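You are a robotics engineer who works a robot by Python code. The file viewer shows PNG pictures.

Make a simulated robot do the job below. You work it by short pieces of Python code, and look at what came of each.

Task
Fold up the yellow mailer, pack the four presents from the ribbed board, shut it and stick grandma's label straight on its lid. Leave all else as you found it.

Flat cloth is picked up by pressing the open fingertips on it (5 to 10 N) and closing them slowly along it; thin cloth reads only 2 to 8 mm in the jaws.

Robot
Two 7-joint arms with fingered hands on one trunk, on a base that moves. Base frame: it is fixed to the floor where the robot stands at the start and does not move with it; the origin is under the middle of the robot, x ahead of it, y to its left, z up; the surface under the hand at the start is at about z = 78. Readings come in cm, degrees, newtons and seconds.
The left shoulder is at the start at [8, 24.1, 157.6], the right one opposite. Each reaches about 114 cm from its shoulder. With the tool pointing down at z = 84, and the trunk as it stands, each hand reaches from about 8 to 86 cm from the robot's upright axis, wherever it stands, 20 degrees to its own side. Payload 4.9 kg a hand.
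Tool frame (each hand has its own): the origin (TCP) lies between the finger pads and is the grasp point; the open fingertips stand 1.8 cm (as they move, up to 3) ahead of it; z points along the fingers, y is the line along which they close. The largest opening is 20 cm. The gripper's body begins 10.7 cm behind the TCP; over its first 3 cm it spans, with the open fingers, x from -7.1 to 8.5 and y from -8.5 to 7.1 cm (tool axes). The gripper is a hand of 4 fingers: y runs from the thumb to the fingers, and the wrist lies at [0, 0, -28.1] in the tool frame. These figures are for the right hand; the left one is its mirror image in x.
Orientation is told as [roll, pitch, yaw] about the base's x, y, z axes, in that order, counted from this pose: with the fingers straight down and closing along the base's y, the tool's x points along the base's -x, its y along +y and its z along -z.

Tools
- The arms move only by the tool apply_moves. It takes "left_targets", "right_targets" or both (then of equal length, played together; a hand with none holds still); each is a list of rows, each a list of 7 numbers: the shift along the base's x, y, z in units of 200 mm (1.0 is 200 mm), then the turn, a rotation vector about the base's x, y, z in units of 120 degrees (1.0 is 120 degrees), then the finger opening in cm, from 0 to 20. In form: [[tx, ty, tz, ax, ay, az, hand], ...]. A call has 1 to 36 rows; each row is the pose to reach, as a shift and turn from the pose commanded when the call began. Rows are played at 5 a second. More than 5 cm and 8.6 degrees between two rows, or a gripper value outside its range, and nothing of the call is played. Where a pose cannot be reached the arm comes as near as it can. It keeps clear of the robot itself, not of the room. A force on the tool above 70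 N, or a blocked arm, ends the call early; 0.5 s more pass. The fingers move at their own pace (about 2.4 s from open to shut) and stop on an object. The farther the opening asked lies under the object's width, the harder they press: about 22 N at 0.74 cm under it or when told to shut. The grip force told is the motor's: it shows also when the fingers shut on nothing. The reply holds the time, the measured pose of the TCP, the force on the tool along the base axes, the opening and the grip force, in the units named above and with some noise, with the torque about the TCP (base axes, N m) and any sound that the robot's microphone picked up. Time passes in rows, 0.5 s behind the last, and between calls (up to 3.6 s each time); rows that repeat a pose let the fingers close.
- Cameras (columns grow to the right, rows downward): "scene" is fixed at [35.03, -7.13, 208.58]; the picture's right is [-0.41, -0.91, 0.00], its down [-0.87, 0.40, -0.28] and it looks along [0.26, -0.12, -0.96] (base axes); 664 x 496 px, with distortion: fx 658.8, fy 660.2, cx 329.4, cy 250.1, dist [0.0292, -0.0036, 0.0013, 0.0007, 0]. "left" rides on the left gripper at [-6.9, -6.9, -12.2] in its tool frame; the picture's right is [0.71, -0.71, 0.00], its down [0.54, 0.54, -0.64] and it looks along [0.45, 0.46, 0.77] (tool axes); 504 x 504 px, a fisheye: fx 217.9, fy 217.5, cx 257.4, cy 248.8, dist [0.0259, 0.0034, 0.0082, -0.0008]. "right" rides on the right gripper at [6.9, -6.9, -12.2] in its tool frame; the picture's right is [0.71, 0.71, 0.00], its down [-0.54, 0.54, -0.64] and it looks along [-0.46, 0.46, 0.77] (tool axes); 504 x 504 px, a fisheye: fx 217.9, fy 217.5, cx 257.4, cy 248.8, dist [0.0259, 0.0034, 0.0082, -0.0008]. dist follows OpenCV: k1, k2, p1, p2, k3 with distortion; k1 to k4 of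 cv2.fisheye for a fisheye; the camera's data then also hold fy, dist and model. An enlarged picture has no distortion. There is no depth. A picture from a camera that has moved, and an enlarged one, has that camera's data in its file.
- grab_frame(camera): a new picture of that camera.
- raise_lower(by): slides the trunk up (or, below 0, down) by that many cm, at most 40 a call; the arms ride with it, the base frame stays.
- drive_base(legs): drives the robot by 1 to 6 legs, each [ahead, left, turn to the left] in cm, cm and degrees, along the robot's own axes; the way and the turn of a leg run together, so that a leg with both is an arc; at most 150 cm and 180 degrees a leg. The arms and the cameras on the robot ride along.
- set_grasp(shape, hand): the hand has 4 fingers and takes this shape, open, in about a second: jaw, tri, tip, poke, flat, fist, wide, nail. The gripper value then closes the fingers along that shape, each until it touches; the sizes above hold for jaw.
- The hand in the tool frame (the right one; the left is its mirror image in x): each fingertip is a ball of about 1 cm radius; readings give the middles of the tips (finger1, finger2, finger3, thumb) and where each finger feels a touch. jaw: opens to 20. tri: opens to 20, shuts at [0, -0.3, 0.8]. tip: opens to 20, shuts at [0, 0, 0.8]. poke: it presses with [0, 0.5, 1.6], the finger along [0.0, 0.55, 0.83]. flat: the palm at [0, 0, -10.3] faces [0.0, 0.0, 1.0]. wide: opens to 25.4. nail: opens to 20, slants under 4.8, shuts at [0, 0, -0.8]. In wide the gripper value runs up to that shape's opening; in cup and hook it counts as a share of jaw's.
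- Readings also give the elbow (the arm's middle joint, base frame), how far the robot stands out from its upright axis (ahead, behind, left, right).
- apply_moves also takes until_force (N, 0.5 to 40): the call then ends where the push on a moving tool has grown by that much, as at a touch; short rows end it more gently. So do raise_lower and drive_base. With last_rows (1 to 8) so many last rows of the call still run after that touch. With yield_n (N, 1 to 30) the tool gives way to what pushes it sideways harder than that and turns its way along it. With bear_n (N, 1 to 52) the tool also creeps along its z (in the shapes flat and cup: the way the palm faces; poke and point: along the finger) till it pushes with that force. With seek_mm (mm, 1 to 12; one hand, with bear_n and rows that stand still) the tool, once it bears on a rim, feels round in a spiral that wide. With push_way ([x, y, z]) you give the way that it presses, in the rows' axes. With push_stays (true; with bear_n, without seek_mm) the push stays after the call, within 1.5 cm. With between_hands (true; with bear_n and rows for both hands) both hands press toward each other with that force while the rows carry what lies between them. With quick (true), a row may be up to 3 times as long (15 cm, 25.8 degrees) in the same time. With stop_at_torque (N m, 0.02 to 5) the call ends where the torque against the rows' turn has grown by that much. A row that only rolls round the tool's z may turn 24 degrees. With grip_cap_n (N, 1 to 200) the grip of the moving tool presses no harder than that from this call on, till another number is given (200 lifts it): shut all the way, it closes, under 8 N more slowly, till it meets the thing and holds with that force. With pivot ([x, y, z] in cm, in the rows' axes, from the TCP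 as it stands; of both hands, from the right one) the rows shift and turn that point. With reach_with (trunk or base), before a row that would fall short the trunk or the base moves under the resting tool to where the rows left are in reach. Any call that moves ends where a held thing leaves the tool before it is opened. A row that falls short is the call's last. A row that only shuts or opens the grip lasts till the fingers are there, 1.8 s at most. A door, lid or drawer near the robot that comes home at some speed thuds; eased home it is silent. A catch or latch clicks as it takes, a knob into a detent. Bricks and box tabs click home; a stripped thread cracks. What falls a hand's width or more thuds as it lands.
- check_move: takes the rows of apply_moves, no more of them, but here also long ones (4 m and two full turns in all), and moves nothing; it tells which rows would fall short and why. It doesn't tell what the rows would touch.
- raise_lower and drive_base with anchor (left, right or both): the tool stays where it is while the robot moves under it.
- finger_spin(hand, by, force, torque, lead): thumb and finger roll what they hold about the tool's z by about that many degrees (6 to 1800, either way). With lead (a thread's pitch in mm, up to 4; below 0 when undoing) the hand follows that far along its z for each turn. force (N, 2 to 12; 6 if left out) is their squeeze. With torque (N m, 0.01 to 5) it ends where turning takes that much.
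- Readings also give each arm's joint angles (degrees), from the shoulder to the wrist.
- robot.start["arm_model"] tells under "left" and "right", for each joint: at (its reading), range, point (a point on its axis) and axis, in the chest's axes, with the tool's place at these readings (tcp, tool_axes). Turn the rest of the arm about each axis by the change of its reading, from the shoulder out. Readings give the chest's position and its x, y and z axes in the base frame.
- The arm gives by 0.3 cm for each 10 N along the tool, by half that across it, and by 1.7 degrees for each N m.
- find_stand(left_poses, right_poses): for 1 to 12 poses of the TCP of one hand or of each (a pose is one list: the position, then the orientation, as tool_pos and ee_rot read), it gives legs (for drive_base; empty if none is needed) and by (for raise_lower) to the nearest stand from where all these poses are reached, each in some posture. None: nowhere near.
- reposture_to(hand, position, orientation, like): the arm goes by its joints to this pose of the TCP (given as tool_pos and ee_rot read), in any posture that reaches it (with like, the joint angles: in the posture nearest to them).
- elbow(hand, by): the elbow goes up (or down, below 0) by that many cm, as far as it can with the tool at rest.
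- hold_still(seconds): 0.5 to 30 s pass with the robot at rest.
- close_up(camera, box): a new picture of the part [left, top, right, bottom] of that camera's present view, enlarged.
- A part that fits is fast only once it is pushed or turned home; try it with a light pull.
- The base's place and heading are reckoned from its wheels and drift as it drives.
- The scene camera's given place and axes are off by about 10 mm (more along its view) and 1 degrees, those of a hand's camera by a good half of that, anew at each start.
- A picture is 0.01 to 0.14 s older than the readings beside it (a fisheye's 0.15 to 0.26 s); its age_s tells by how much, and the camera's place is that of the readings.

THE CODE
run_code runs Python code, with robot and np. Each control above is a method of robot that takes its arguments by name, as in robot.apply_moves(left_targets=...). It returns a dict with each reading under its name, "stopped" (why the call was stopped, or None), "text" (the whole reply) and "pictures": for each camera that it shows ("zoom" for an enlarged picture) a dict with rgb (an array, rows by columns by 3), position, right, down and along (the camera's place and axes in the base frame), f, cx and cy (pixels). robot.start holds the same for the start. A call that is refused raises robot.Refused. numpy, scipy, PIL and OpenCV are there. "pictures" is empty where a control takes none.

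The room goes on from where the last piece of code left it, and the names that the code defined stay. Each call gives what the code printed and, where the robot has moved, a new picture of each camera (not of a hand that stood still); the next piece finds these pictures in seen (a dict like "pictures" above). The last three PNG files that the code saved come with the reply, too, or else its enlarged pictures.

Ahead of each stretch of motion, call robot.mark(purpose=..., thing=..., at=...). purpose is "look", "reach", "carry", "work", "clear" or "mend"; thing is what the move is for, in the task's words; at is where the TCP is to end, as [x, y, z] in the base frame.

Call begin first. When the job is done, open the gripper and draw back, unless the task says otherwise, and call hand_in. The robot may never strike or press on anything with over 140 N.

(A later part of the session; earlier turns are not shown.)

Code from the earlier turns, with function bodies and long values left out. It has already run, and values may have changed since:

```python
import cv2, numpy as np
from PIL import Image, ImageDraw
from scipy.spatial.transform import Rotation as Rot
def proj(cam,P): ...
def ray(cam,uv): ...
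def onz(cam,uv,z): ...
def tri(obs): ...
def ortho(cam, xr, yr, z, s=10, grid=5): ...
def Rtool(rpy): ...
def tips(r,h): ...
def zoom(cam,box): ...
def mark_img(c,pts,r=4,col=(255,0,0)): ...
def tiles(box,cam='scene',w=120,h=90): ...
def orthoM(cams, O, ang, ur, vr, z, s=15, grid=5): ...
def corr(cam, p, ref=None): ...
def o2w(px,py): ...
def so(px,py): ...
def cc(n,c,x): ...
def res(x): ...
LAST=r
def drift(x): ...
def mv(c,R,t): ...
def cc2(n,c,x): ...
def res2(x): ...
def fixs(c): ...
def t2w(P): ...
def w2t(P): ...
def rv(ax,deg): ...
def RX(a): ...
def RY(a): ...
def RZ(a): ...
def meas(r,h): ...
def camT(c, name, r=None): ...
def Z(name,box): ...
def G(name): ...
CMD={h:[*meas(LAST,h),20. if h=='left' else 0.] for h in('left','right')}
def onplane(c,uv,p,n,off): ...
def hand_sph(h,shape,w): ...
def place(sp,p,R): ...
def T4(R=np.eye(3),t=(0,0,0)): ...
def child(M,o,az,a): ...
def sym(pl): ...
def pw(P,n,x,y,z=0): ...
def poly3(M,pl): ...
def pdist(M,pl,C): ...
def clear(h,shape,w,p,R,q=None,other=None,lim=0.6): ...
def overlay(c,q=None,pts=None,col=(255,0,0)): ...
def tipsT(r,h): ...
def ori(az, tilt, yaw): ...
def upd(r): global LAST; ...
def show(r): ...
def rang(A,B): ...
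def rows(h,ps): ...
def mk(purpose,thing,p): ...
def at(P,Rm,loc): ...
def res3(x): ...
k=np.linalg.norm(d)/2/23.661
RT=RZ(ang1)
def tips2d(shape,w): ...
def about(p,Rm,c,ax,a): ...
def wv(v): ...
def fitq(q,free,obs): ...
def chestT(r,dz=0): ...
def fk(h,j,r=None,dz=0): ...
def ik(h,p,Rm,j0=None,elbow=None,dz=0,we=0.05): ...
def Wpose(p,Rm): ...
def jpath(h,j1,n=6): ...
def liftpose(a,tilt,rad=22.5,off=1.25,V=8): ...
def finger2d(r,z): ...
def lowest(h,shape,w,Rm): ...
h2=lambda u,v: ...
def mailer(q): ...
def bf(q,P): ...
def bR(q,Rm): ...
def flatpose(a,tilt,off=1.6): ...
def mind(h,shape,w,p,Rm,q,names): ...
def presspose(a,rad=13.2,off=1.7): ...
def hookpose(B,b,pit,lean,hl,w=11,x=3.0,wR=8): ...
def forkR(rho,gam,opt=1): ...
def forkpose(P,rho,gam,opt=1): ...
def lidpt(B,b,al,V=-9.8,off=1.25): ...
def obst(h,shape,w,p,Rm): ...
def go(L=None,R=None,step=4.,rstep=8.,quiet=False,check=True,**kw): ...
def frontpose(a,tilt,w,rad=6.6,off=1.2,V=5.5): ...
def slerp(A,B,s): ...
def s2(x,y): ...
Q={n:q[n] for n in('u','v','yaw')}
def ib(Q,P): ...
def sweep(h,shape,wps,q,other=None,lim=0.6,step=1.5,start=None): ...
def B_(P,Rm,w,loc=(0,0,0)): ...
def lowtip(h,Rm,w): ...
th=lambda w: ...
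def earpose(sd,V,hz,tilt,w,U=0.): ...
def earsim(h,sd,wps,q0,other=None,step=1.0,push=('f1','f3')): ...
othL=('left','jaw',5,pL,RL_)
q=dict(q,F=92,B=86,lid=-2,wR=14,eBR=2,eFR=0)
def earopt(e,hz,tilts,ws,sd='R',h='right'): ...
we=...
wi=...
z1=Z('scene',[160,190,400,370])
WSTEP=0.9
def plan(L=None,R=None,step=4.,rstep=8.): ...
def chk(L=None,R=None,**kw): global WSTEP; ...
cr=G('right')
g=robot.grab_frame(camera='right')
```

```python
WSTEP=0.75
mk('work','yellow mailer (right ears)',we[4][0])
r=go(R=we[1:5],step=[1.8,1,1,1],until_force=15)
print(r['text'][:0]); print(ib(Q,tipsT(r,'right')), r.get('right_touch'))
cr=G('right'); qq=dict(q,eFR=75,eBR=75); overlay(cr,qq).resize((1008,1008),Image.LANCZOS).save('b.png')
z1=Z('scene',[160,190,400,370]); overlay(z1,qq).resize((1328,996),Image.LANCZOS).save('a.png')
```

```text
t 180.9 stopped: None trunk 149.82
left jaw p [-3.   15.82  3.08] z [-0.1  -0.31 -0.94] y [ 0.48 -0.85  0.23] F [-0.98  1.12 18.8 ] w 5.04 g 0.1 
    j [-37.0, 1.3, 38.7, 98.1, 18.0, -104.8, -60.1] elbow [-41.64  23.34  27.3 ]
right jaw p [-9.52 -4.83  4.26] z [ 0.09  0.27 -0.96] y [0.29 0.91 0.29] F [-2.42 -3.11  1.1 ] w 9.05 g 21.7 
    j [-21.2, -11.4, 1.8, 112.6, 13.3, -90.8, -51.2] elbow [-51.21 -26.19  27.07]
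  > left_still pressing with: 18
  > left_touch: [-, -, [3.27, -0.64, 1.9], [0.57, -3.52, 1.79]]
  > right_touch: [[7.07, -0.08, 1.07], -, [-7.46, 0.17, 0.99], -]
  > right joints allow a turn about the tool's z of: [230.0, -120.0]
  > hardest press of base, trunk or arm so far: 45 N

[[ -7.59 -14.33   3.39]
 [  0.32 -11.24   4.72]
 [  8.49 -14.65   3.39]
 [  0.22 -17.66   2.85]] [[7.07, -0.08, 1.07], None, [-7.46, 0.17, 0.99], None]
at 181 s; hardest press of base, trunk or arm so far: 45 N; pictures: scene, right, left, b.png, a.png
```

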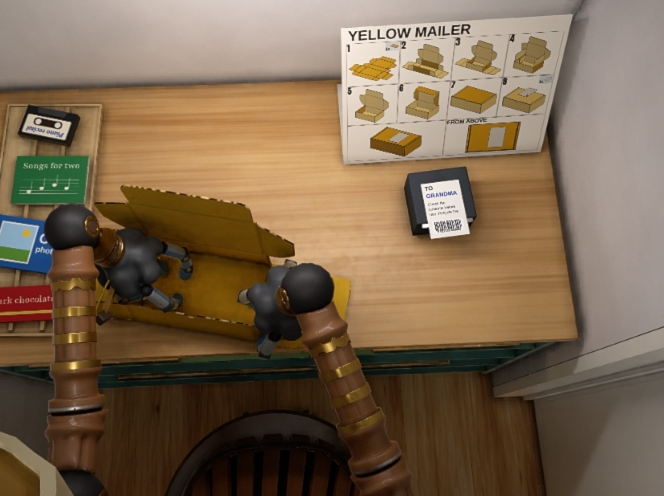

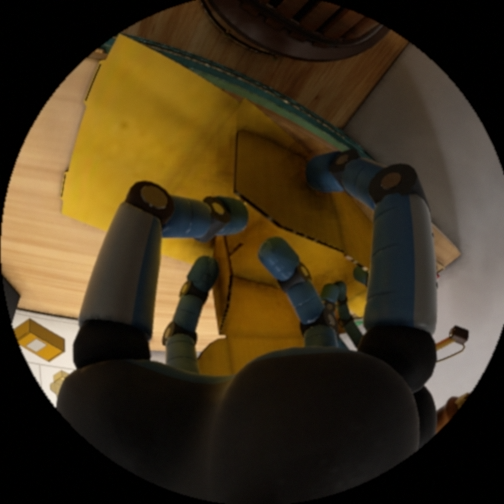

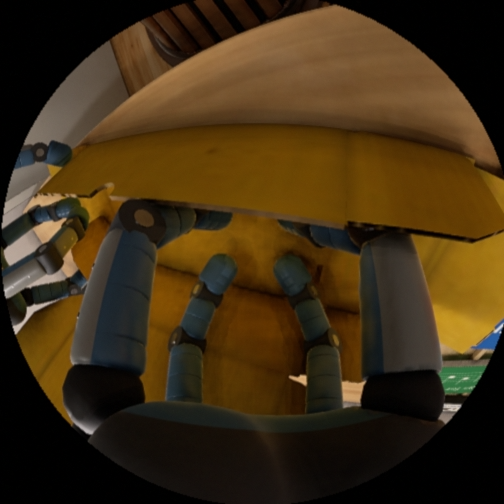

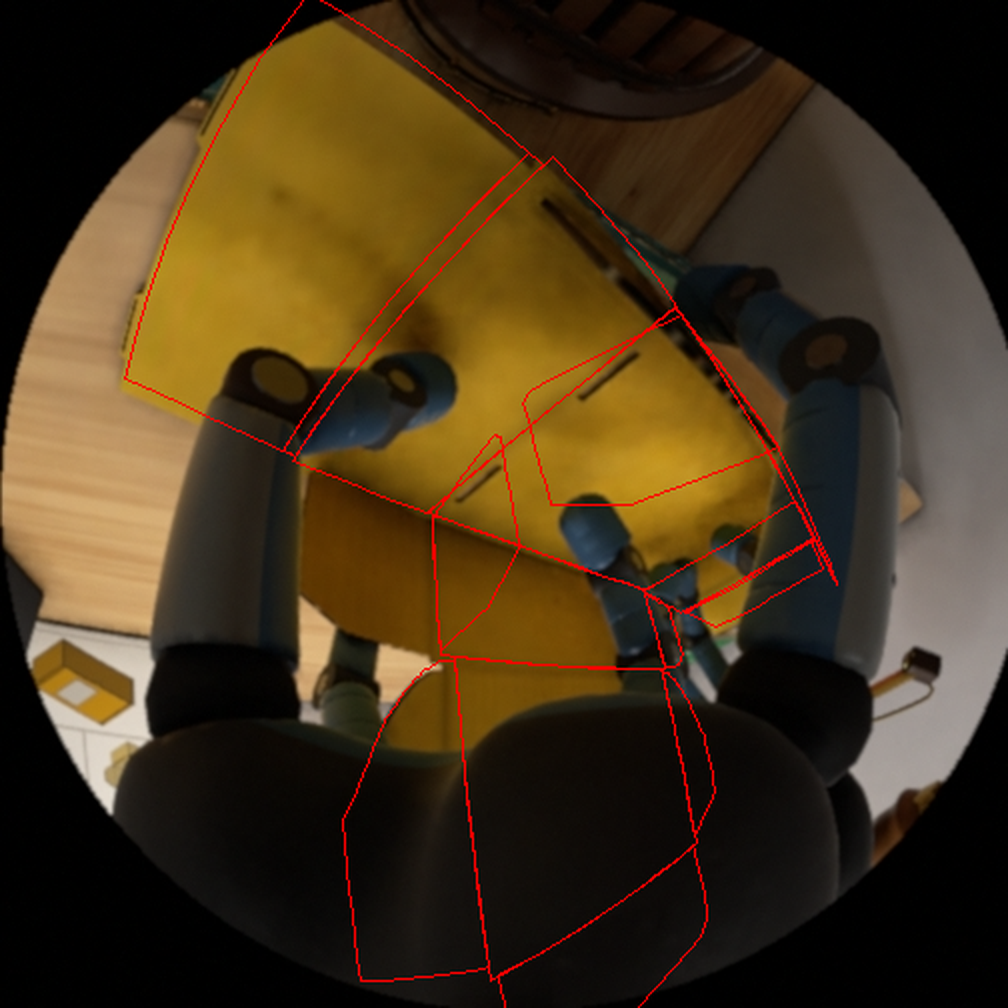

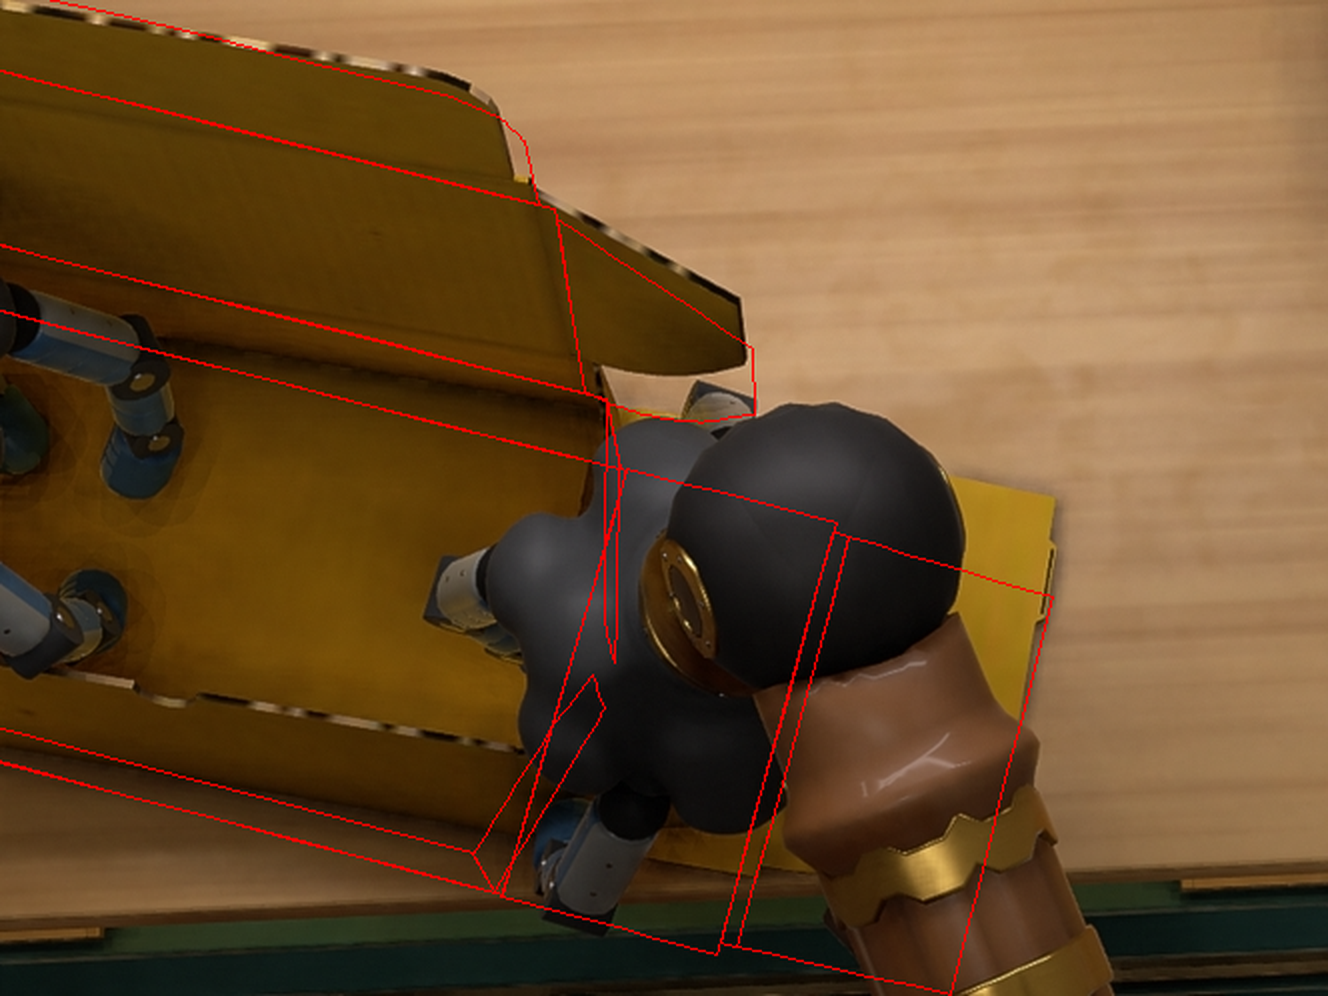

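```python
r=robot.hold_still(seconds=0.5); upd(r); show(r)
print(ib(Q,tipsT(r,'right'))); print(r['right_fingertips'])
cr=G('right'); cl=G('left'); Image.fromarray(cr['rgb']).resize((1008,1008),Image.LANCZOS).save('b.png'); Image.fromarray(cl['rgb']).resize((1008,1008),Image.LANCZOS).save('c.png')
z1=Z('scene',[40,160,380,415]); Image.fromarray(z1['rgb']).resize((1328,996),Image.LANCZOS).save('a.png')
```

```text
t 182.2 stopped: None trunk 149.82
left jaw p [-2.83 15.83  2.98] z [-0.09 -0.32 -0.94] y [ 0.48 -0.85  0.24] F [ 6.95  0.93 18.8 ] w 4.85 g 0.1 
    j [-37.0, 1.3, 38.7, 98.1, 17.9, -104.5, -60.3] elbow [-41.64  23.34  27.3 ]
right jaw p [-9.82 -4.7   4.35] z [ 0.07  0.26 -0.96] y [0.28 0.92 0.27] F [-5.28 -2.95  3.4 ] w 6.01 g 0.1 
    j [-21.3, -11.0, 1.8, 112.6, 13.3, -92.0, -51.7] elbow [-51.07 -26.    27.06]
  > left_mean force: [6.14, -1.26, 18.37]
  > left_still pressing with: 18
  > left_touch: [[-7.37, -0.77, -3.47], -, [3.33, -0.57, 1.89], [0.63, -3.41, 1.91]]
  > right_mean force: [-7.07, -0.66, 5.24]
  > right_touch: [[3.66, 0.11, 1.24], -, [-3.98, 0.83, 1.33], -]
  > hardest press of base, trunk or arm so far: 45 N
[[ -4.47 -14.34   3.26]
 [ -0.09 -10.25   4.78]
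 [  4.07 -14.28   3.35]
 [ -0.08 -18.37   2.4 ]]
[[4.4, -0.06, 1.14], [0.01, 4.28, 0.77], [-4.14, 0.0, 1.02], [0.02, -4.18, 0.84]]
at 182 s; hardest press of base, trunk or arm so far: 45 N; pictures: scene, b.png, c.png, a.png
```

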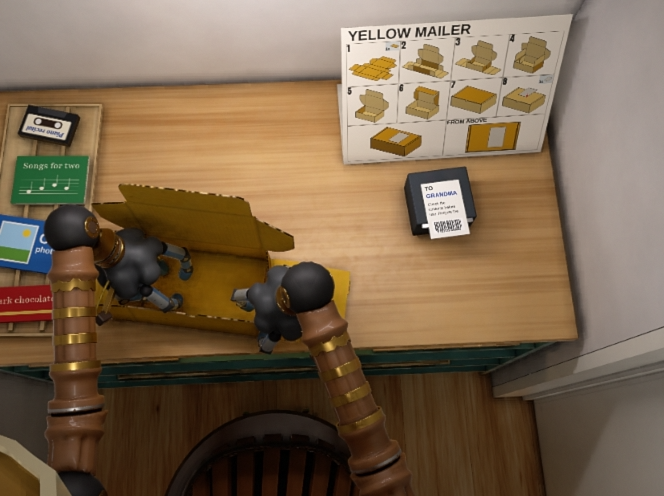

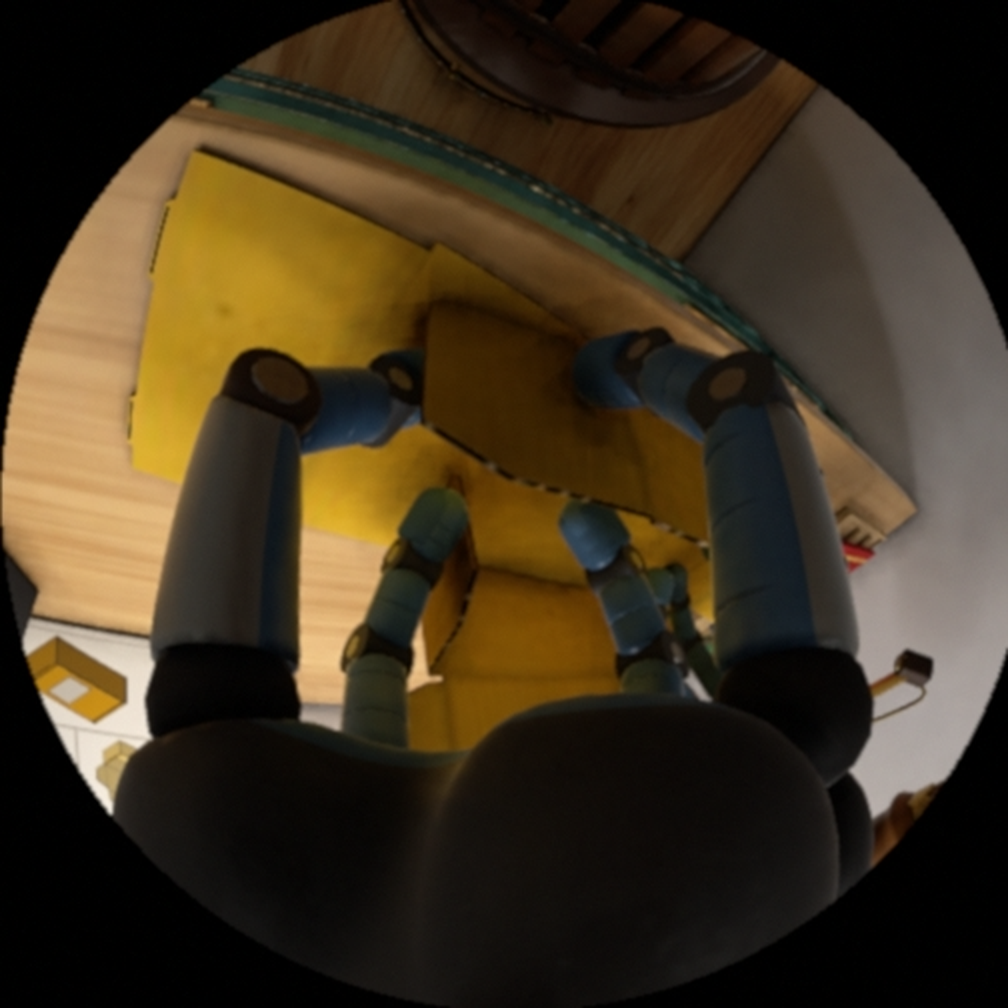

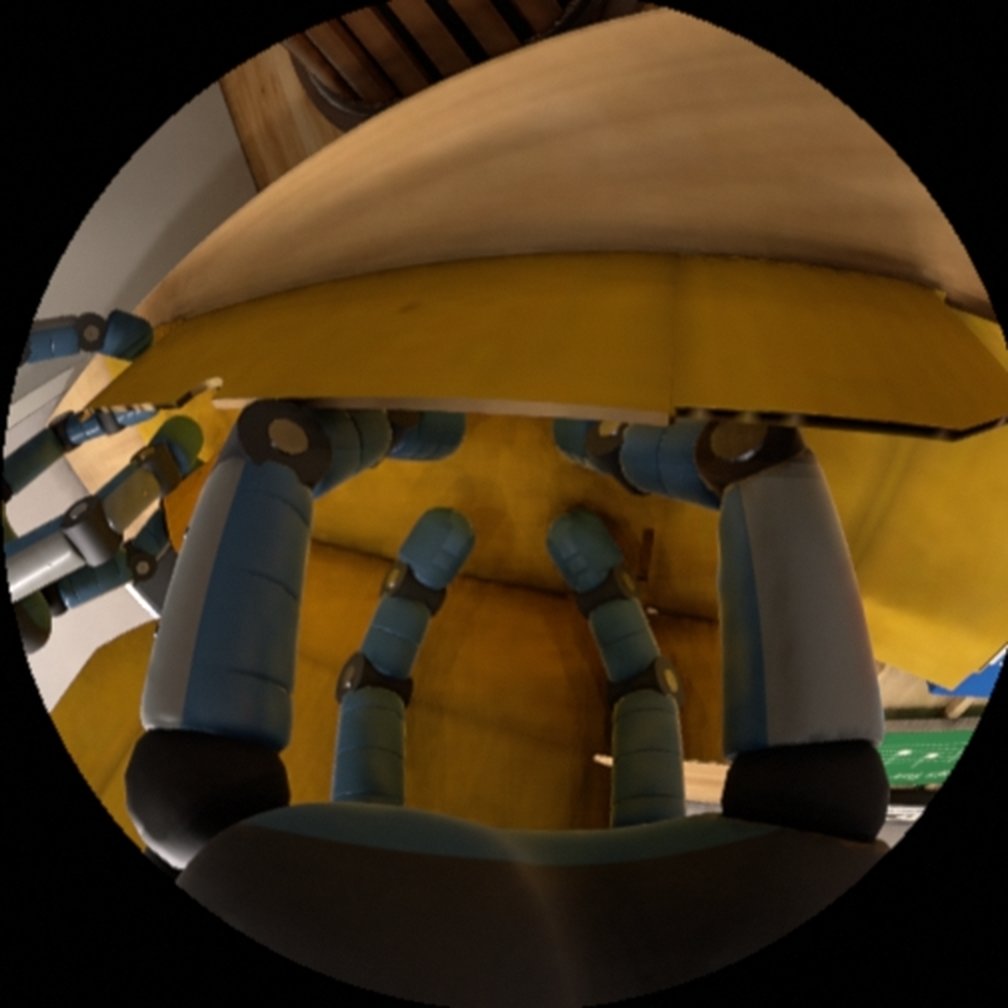

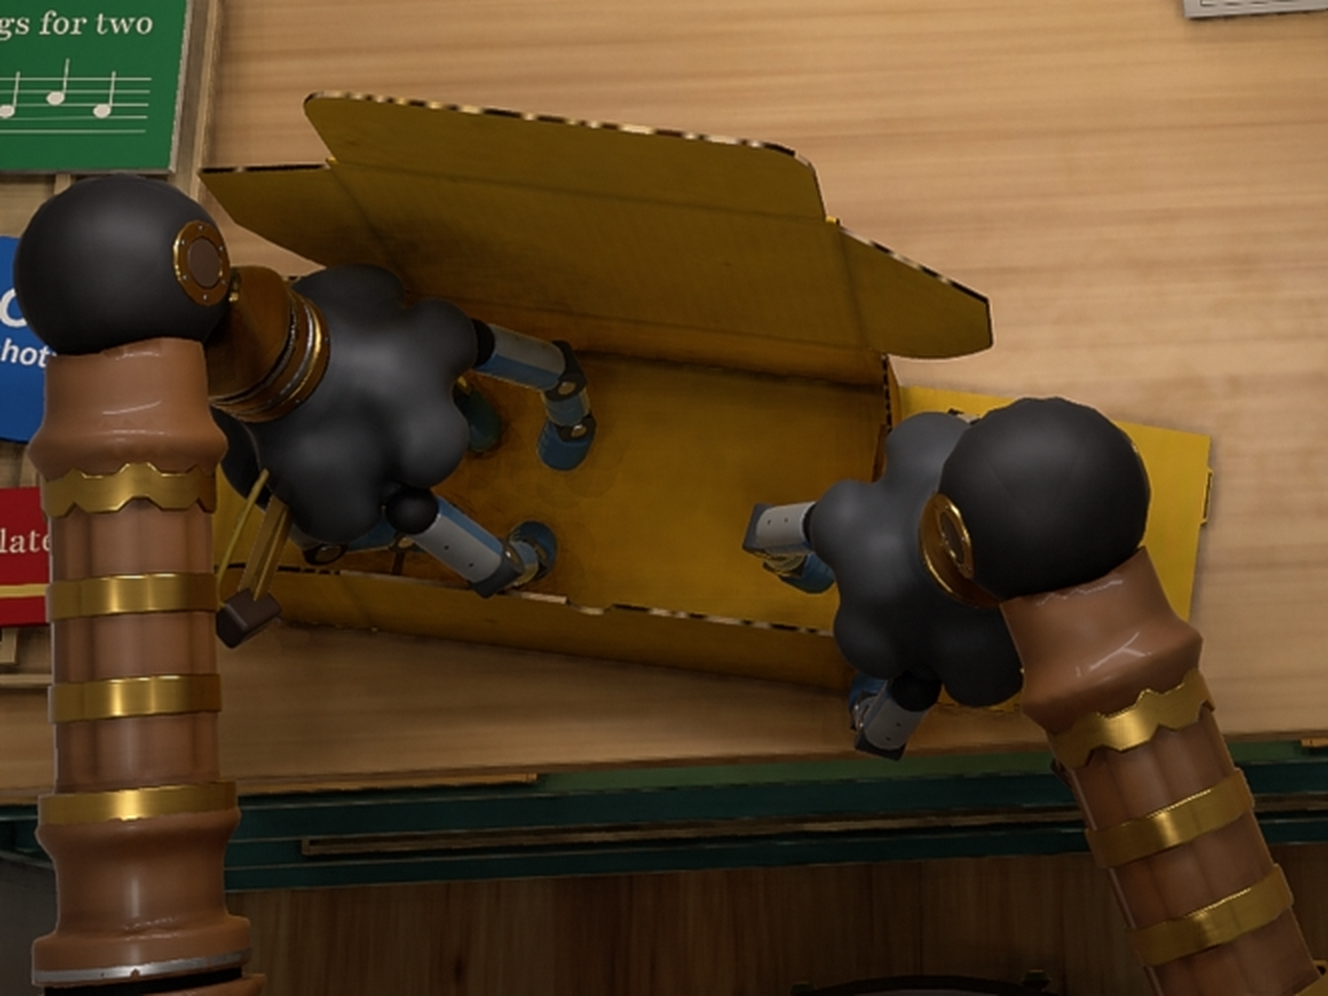

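```python
obs=[(z1,('iR',7.75,7.42),h2(1211,435)),(cr,('iR',7.75,7.42),h2(133,468)),(cr,('iR',7.75,-7.42),h2(198,150)),(cr,('sR',7.97,-8.15),h2(437,243)),
(cr,('eFR',7.55,-6.05),h2(424,424)),(cr,('eFR',7.55,-.75),h2(427,316)),(cr,('B',7.87,-12.2),h2(433,676)),(z1,('B',7.87,-12.2),h2(884,353)),(cl,('F',7.87,-12.2),h2(672,416)),(cl,('F',0,-12.2),h2(678,254)),(cl,('base',4.25,11.83),h2(646,555)),
(z1,('lid',15.6,-11.4),h2(838,220)),(z1,('lid',15.6,11.4),h2(328,164)),(z1,('wR',6.95,12.5),h2(988,298)),(z1,('wL',6.95,-12.5),h2(200,172)),(cl,('iL',7.75,-7.42),h2(955,688)),(cr,('eBR',7.55,6.05),h2(473,575))]
q=fitq(dict(q,F=115,eFR=10,eBR=70,yaw=-9),['u','v','yaw','F','B','lid','wR','wL','eFR','eBR','sL'],obs)
overlay(z1,q).resize((1328,996),Image.LANCZOS).save('a.png'); overlay(cr,q).resize((1008,1008),Image.LANCZOS).save('b.png'); overlay(cl,q).resize((1008,1008),Image.LANCZOS).save('c.png')
Q={n:q[n] for n in('u','v','yaw')}; print(ib(Q,tipsT(LAST,'right')),ib(Q,tipsT(LAST,'left')))
```

```text
{'u': -3.74, 'v': 8.87, 'yaw': -9.75, 'F': 100.28, 'B': 91.65, 'lid': -4.94, 'wR': 12.61, 'wL': 0.23, 'eFR': 15.22, 'eBR': 76.1, 'sL': 11.57} rms 1.26
[[ -8.03 -13.61   3.26]
 [ -3.16 -10.12   4.78]
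 [  0.45 -14.65   3.35]
 [ -4.19 -18.17   2.4 ]] [[-3.11  4.75  2.94]
 [ 1.76  4.23  3.  ]
 [ 2.48  8.65  1.4 ]
 [-2.31  9.2   1.5 ]]
at 182 s; hardest press of base, trunk or arm so far: 45 N; pictures: a.png, b.png, c.png
```

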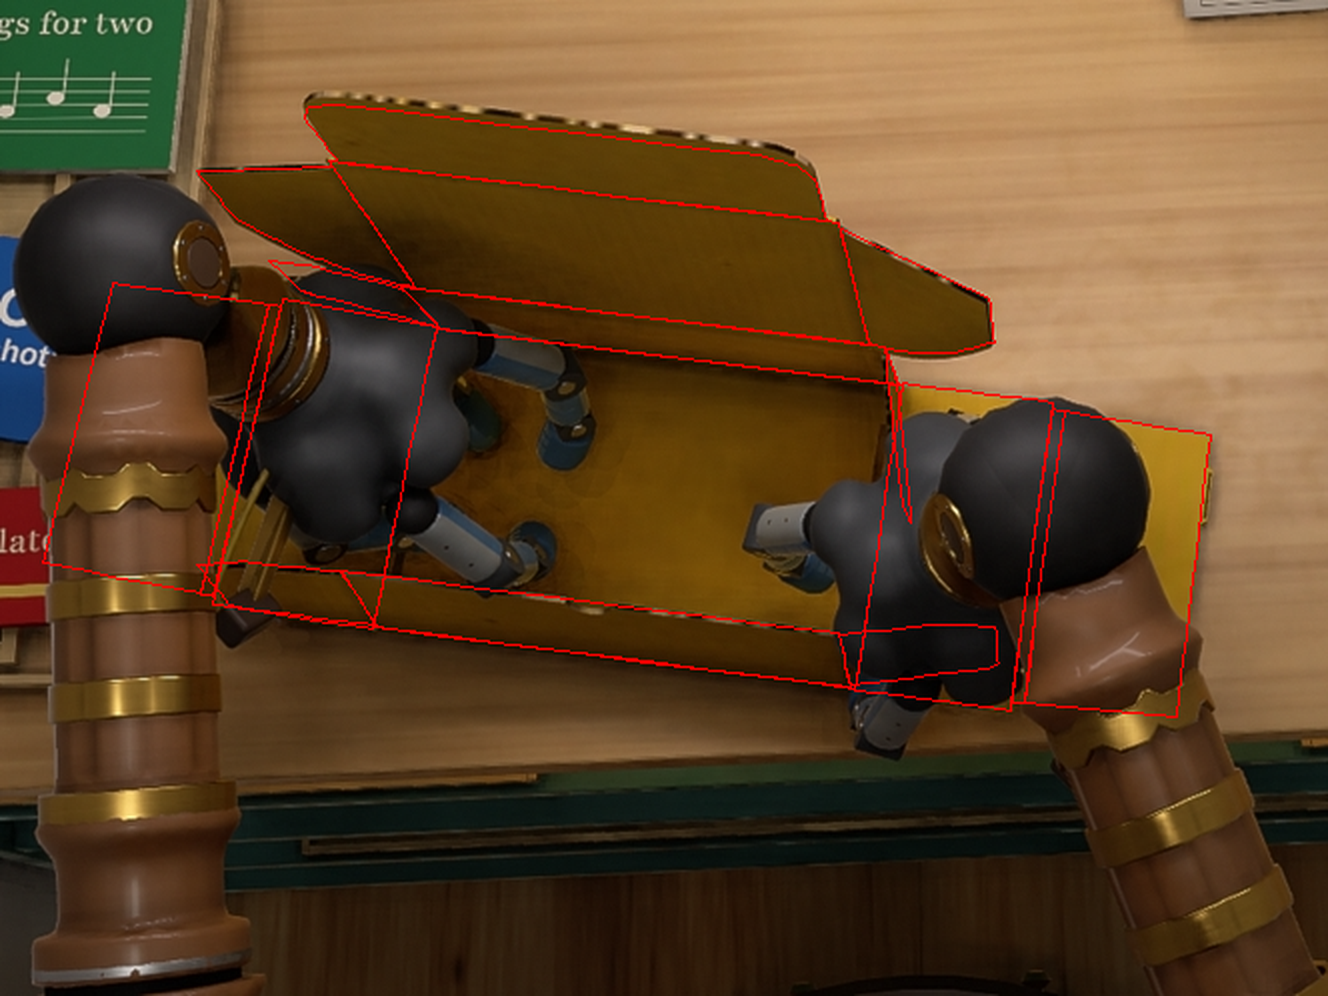

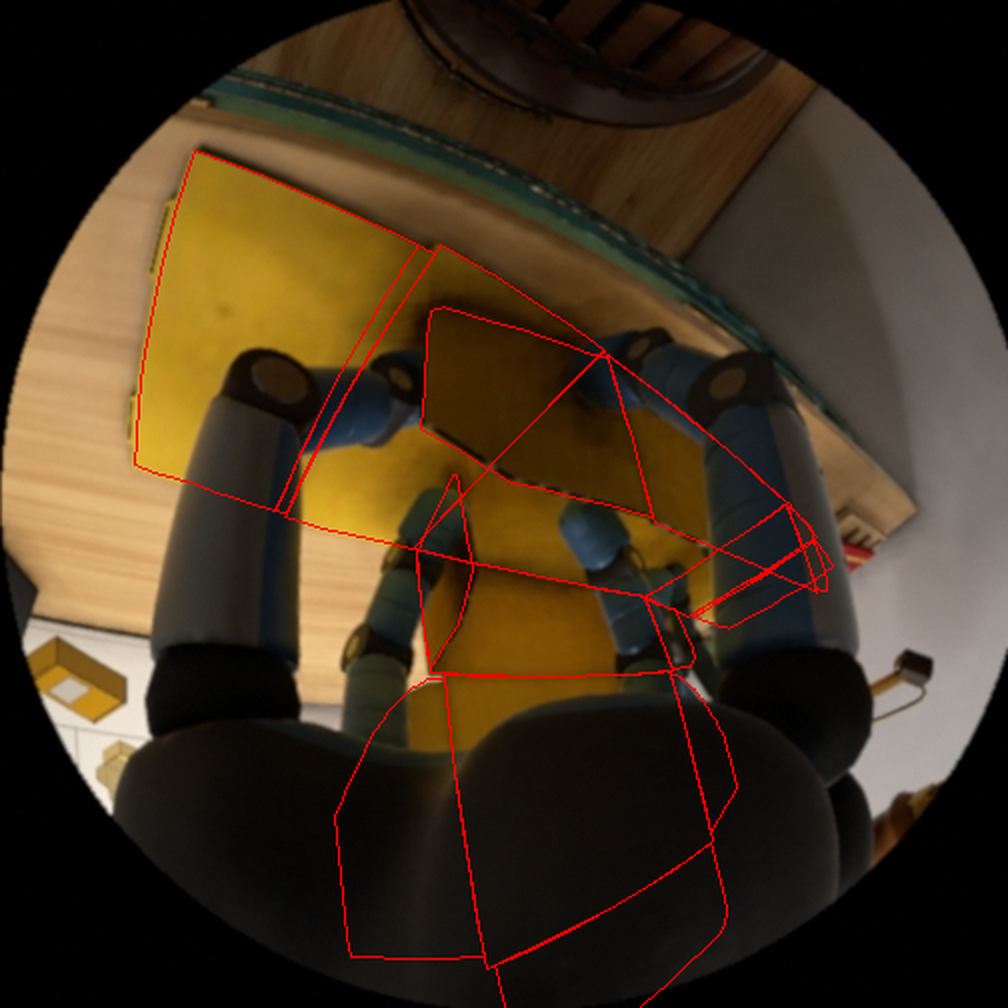

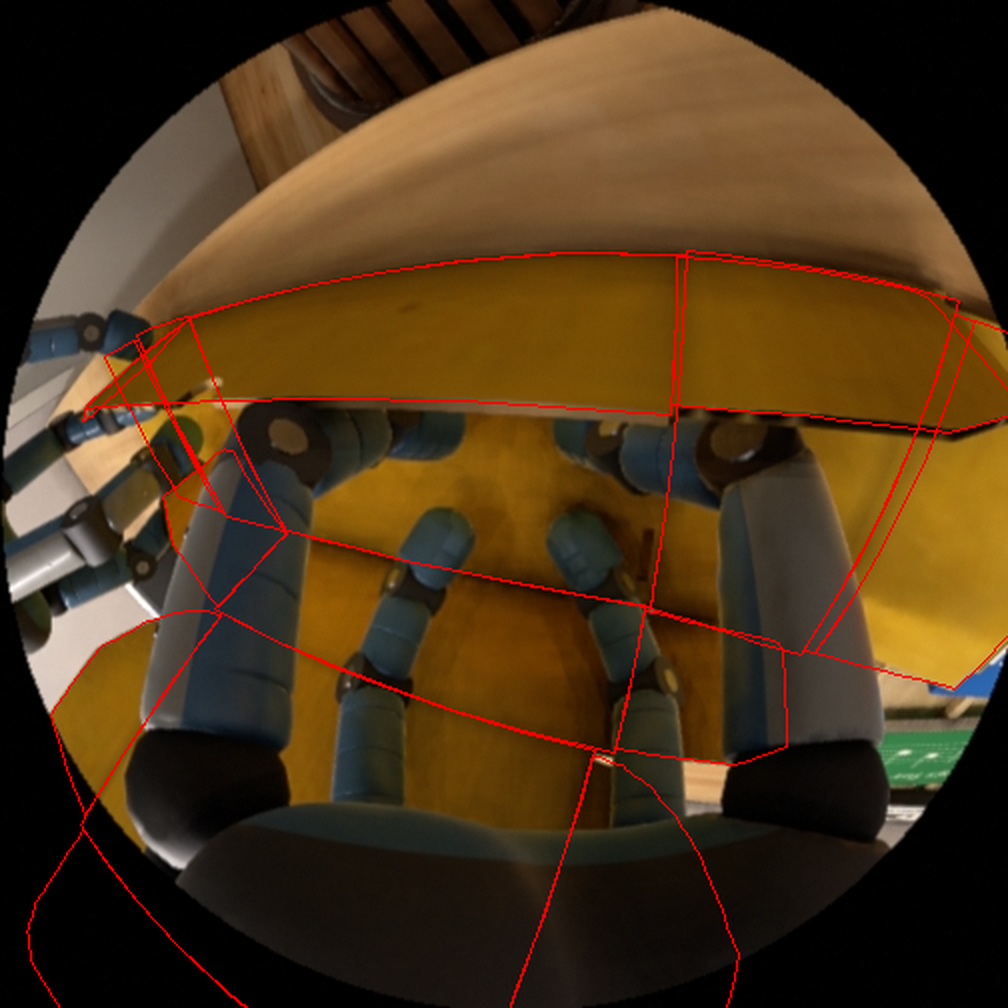

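```python
WSTEP=1.2
pL,RL_=meas(LAST,'left'); othL=('left','jaw',5,pL,RL_)
w1=[earpose('R',15.5,3.0,10,12,U=-4.2),earpose('R',18,2.1,0,20,U=-4.6),earpose('R',18,2.1,0,20,U=-5.2)]
w2=[earpose('R',18,2.1,0,20,U=-9.2)]
sweep('right','jaw',w1+w2,dict(q,F=93,eFR=0,eBR=42),othL,lim=.6)
chk(R=w1+w2); print(ik('right',*w2[0][:2]))
```

```text
0 [-10.5  -5.8   3.8] 12 ['eFR/f1tip -0.4', 'eBR/f31 -1.1']
1 [-11.3  -8.1   2.9] 20 ['eBR/f32 -1.3', 'iR/thtip 0.5']
2 [-11.9  -8.    2.9] 20 ['eBR/f31 0.2']
3 [-15.9  -7.3   2.9] 20 ['F/f22 -1.3', 'eBR/f32 -1.0']
every row is in reach
(array([ -26.63,  -12.74,   -1.58,  113.32,   -0.26, -100.72,  -52.12]), np.float64(4.004718408006921e-05), array([-52.29, -26.81,  27.36]))
at 182 s; hardest press of base, trunk or arm so far: 45 N; pictures: scene
```

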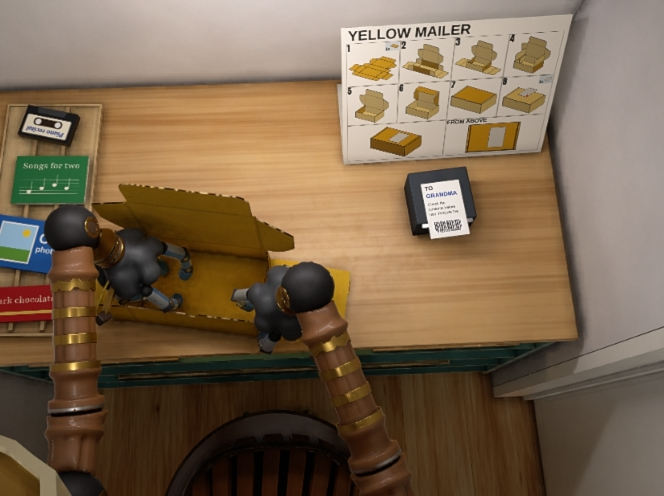

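```python
p0,Rm0,_=CMD['right']; dU=RZ(Q['yaw'])@np.array([1.,0,0])
WSTEP=1.1
w1=[(p0-0.2*dU,Rm0,13.),earpose('R',16,2.6,7,20,U=-4.2),earpose('R',18,2.15,0,20,U=-5.0)]
mk('mend','yellow mailer (turn it back)',w1[-1][0])
r=go(R=w1,step=[1,1,.6])
print(ib(Q,tipsT(r,'right')))
cr=G('right'); overlay(cr,dict(q,F=93,eFR=0,eBR=42)).resize((1008,1008),Image.LANCZOS).save('b.png')
```

```text
t 188.7 stopped: None trunk 149.7
left jaw p [-2.84 15.77  3.  ] z [-0.09 -0.32 -0.94] y [ 0.47 -0.85  0.24] F [ 5.07  0.5  17.7 ] w 4.99 g 0.1 
    j [-37.0, 1.2, 38.6, 98.3, 18.1, -104.5, -60.3] elbow [-41.64  23.58  27.27]
right jaw p [-11.53  -8.09   3.08] z [ 0.01  0.   -1.  ] y [0.17 0.98 0.  ] F [-0.32 -0.56  0.2 ] w 19.93 g 0.1 
    j [-25.2, -9.2, 0.0, 110.7, -0.4, -100.7, -54.8] elbow [-49.65 -25.45  26.95]
  > left_still pressing with: 18
  > left_touch: [-, -, [3.28, -0.53, 1.97], [0.58, -3.49, 1.89]]
  > right joints allow a turn about the tool's z of: [230.0, -120.0]
  > hardest press of base, trunk or arm so far: 45 N
[[-15.76 -18.05   2.1 ]
 [ -4.72  -7.     2.31]
 [  6.24 -18.13   2.46]
 [ -4.83 -29.07   2.25]]
at 189 s; hardest press of base, trunk or arm so far: 45 N; pictures: scene, right, b.png
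```

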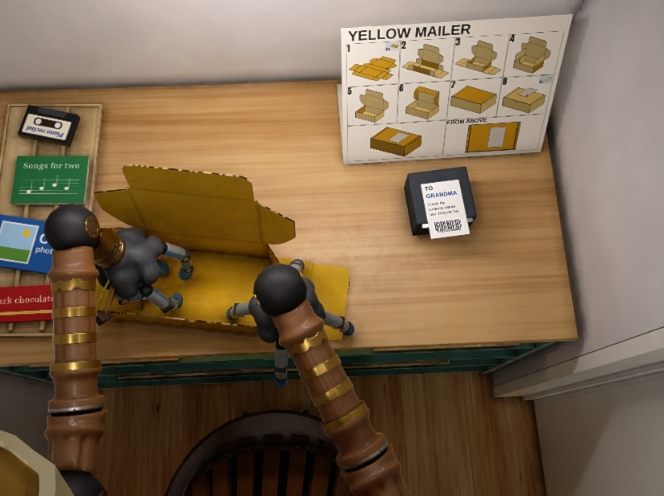

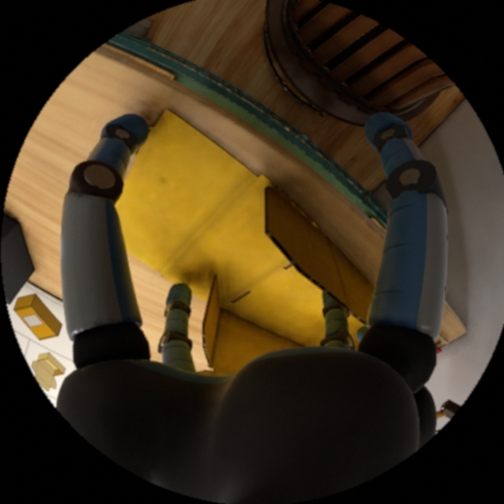

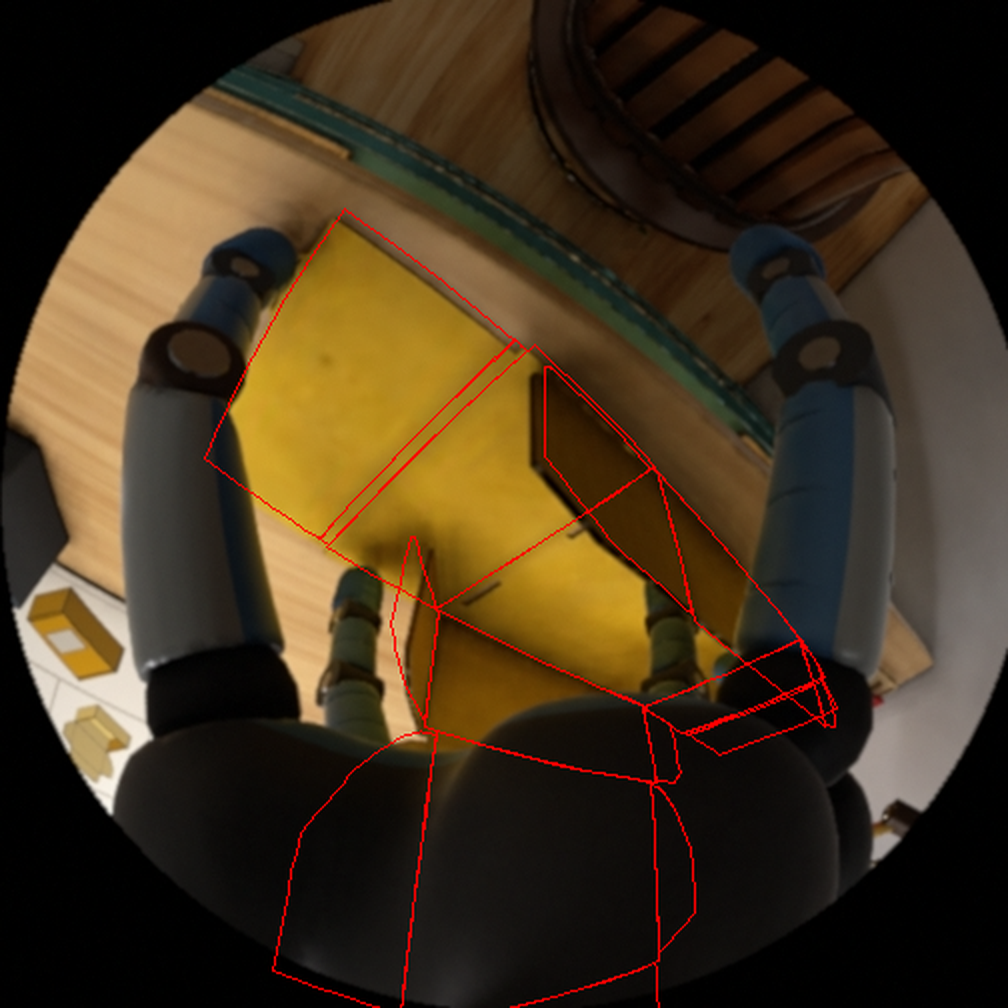

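```python
p,Rm,_=CMD['left']
mk('mend','yellow mailer (turn it back)',w2[0][0])
r=go(L=[(p,Rm,5)]*3,bear_n=4,push_way=[0,0,-1],push_stays=True,quiet=True); print(RT.T@np.array(r['left_ft_force']),meas(r,'left')[0])
r=go(R=w2,step=.6,until_force=8)
cr=G('right'); cl=G('left'); z1=Z('scene',[40,160,380,415]); qq=dict(q,u=-5.3,v=9.1,yaw=-19,F=90,B=82,eFR=3,eBR=50)
overlay(z1,qq).resize((1328,996),Image.LANCZOS).save('a.png'); overlay(cr,qq).resize((1008,1008),Image.LANCZOS).save('b.png')
```

```text
[ 2.59 -1.66  7.  ] [-3.01 15.73  3.15]
t 192.0 stopped: None trunk 149.69
left jaw p [-3.16 15.64  3.11] z [-0.1  -0.32 -0.94] y [ 0.48 -0.84  0.24] F [-1.28  0.25  2.5 ] w 5.08 g 0.0 
    j [-36.9, 1.1, 38.6, 98.4, 18.7, -105.1, -60.0] elbow [-41.72  23.41  26.92]
right jaw p [-15.86  -7.36   2.71] z [ 0.01  0.   -1.  ] y [0.17 0.98 0.  ] F [2.3  0.16 0.9 ] w 19.93 g 0.0 
    j [-26.3, -13.4, -2.2, 114.1, -0.7, -100.3, -51.6] elbow [-52.48 -26.96  27.32]
  > left_still pressing with: 4
  > left_touch: [-, -, -, [0.57, -3.67, 1.88]]
  > right_touch: [-, [0.95, 11.08, 0.83], -, -]
  > right joints allow a turn about the tool's z of: [230.0, -130.0]
  > hardest press of base, trunk or arm so far: 45 N
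at 192 s; hardest press of base, trunk or arm so far: 45 N; pictures: scene, right, a.png, b.png
```

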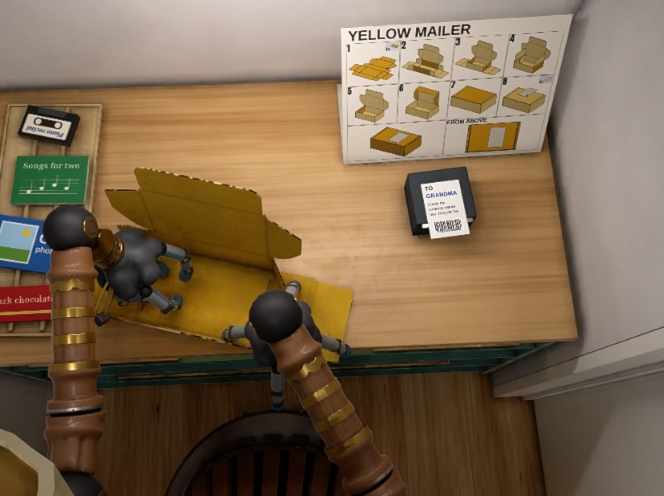

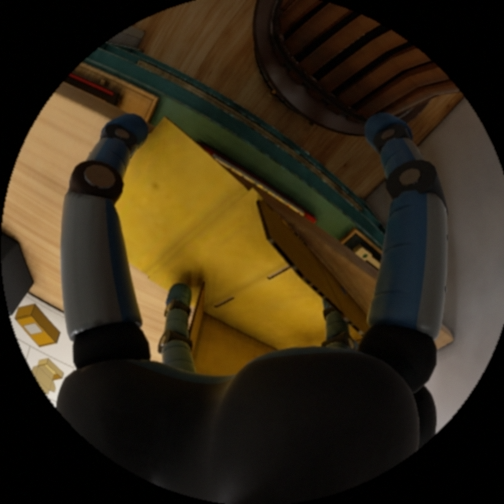

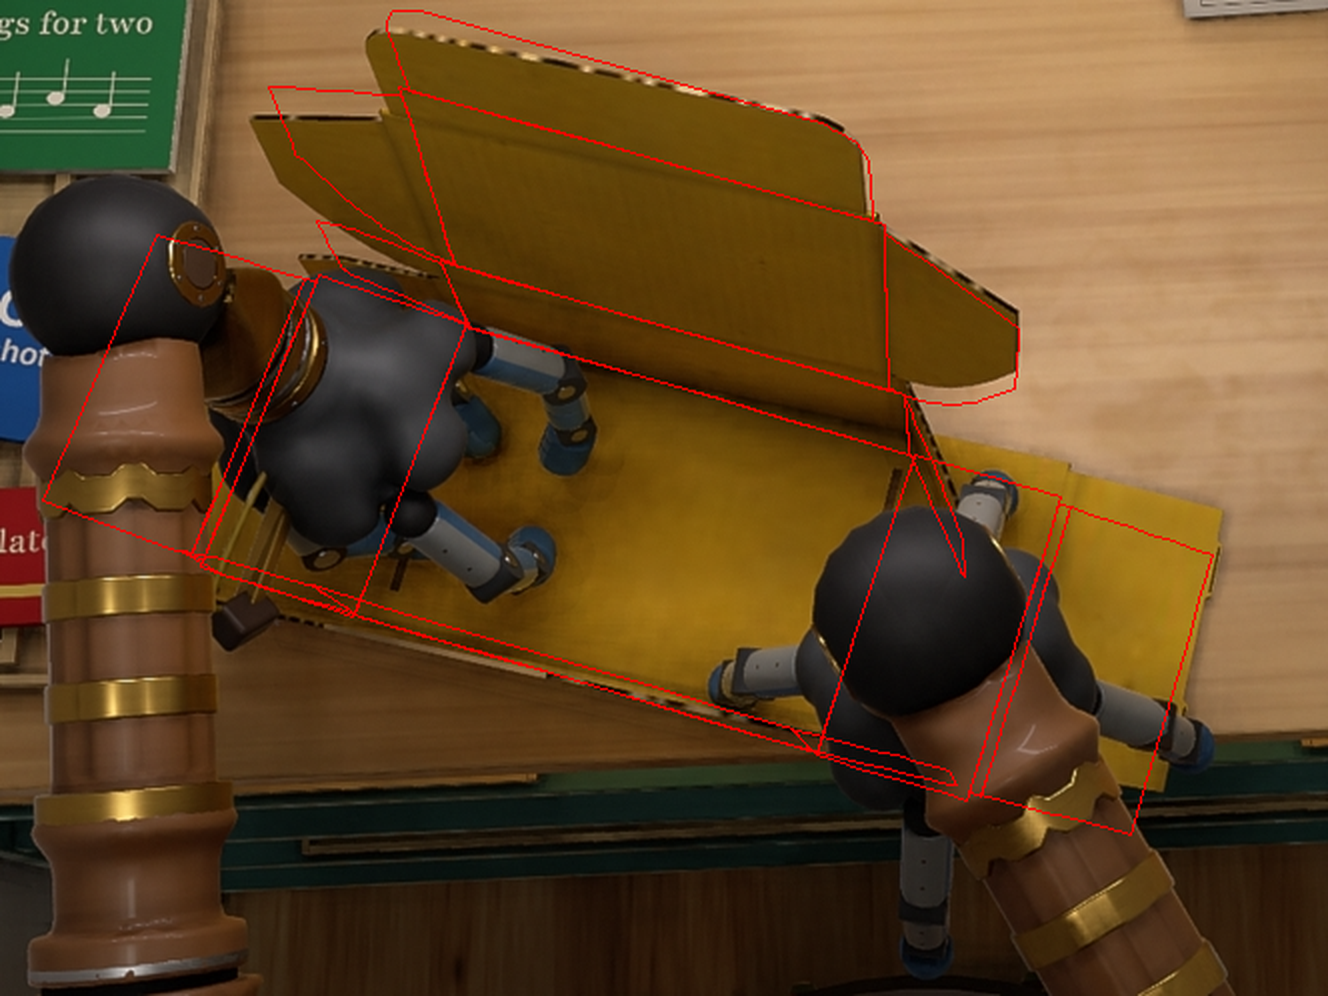

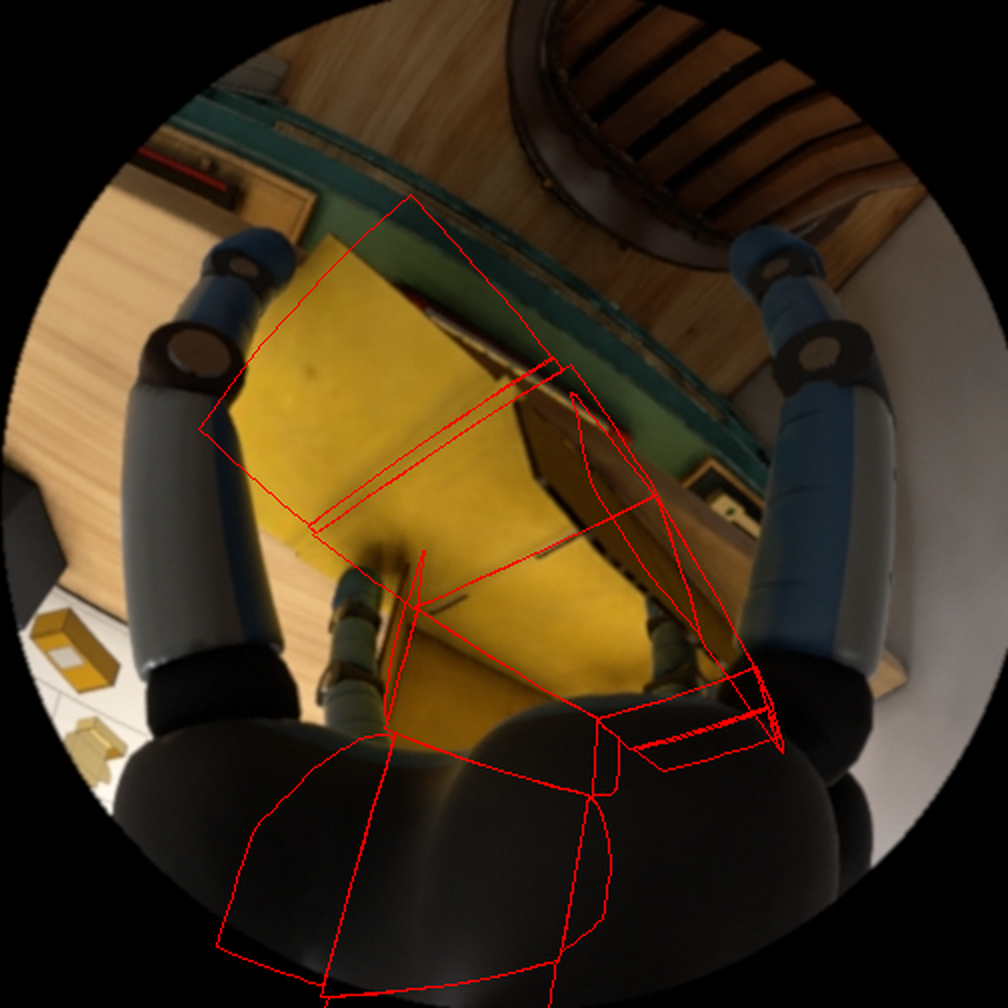

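```python
obs=[(z1,('iR',7.75,7.42),h2(1222,511)),(z1,('iR',7.75,-7.42),h2(1162,792)),(cr,('iR',7.75,-7.42),h2(331,235)),(cr,('sR',7.97,-8.15),h2(503,373)),(z1,('sR',7.97,8.15),h2(1070,463)),
(cr,('eFR',7.55,-6.05),h2(533,476)),(cr,('eFR',7.55,-.75),h2(516,403)),(z1,('B',7.87,-12.2),h2(906,383)),(z1,('base',-4.25,11.83),h2(401,565)),(z1,('F',7.87,-12.2),h2(324,626)),
(z1,('lid',15.6,-11.4),h2(878,215)),(z1,('lid',15.6,11.4),h2(380,113)),(z1,('wR',6.95,12.5),h2(1017,312)),(z1,('wL',6.95,-12.5),h2(250,118)),(cr,('eBR',7.55,.75),h2(408,562))]
q=fitq(qq,['u','v','yaw','F','B','lid','wR','wL','eFR','eBR'],obs); Q={n:q[n] for n in('u','v','yaw')}
print(pw(mailer(q),'iR',7.75*k,-7.42*k)); print(ib(Q,tipsT(LAST,'right')),ib(Q,tipsT(LAST,'left')))
overlay(z1,q).resize((1328,996),Image.LANCZOS).save('a.png'); overlay(cr,q).resize((1008,1008),Image.LANCZOS).save('b.png')
```

```text
{'u': -5.05, 'v': 8.5, 'yaw': -14.5, 'F': 81.39, 'B': 86.67, 'lid': -8.35, 'wR': 14.37, 'wL': -1.76, 'eFR': 3.33, 'eBR': 54.45} rms 1.57
[-19.28 -17.23   0.09]
[[-17.43 -18.96   1.83]
 [ -7.48  -7.13   1.88]
 [  4.5  -17.26   1.99]
 [ -5.64 -29.06   1.9 ]] [[-2.57  4.85  3.27]
 [ 2.31  4.79  3.14]
 [ 2.64  9.33  1.5 ]
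 [-2.28  9.55  1.51]]
at 192 s; hardest press of base, trunk or arm so far: 45 N; pictures: a.png, b.png
```

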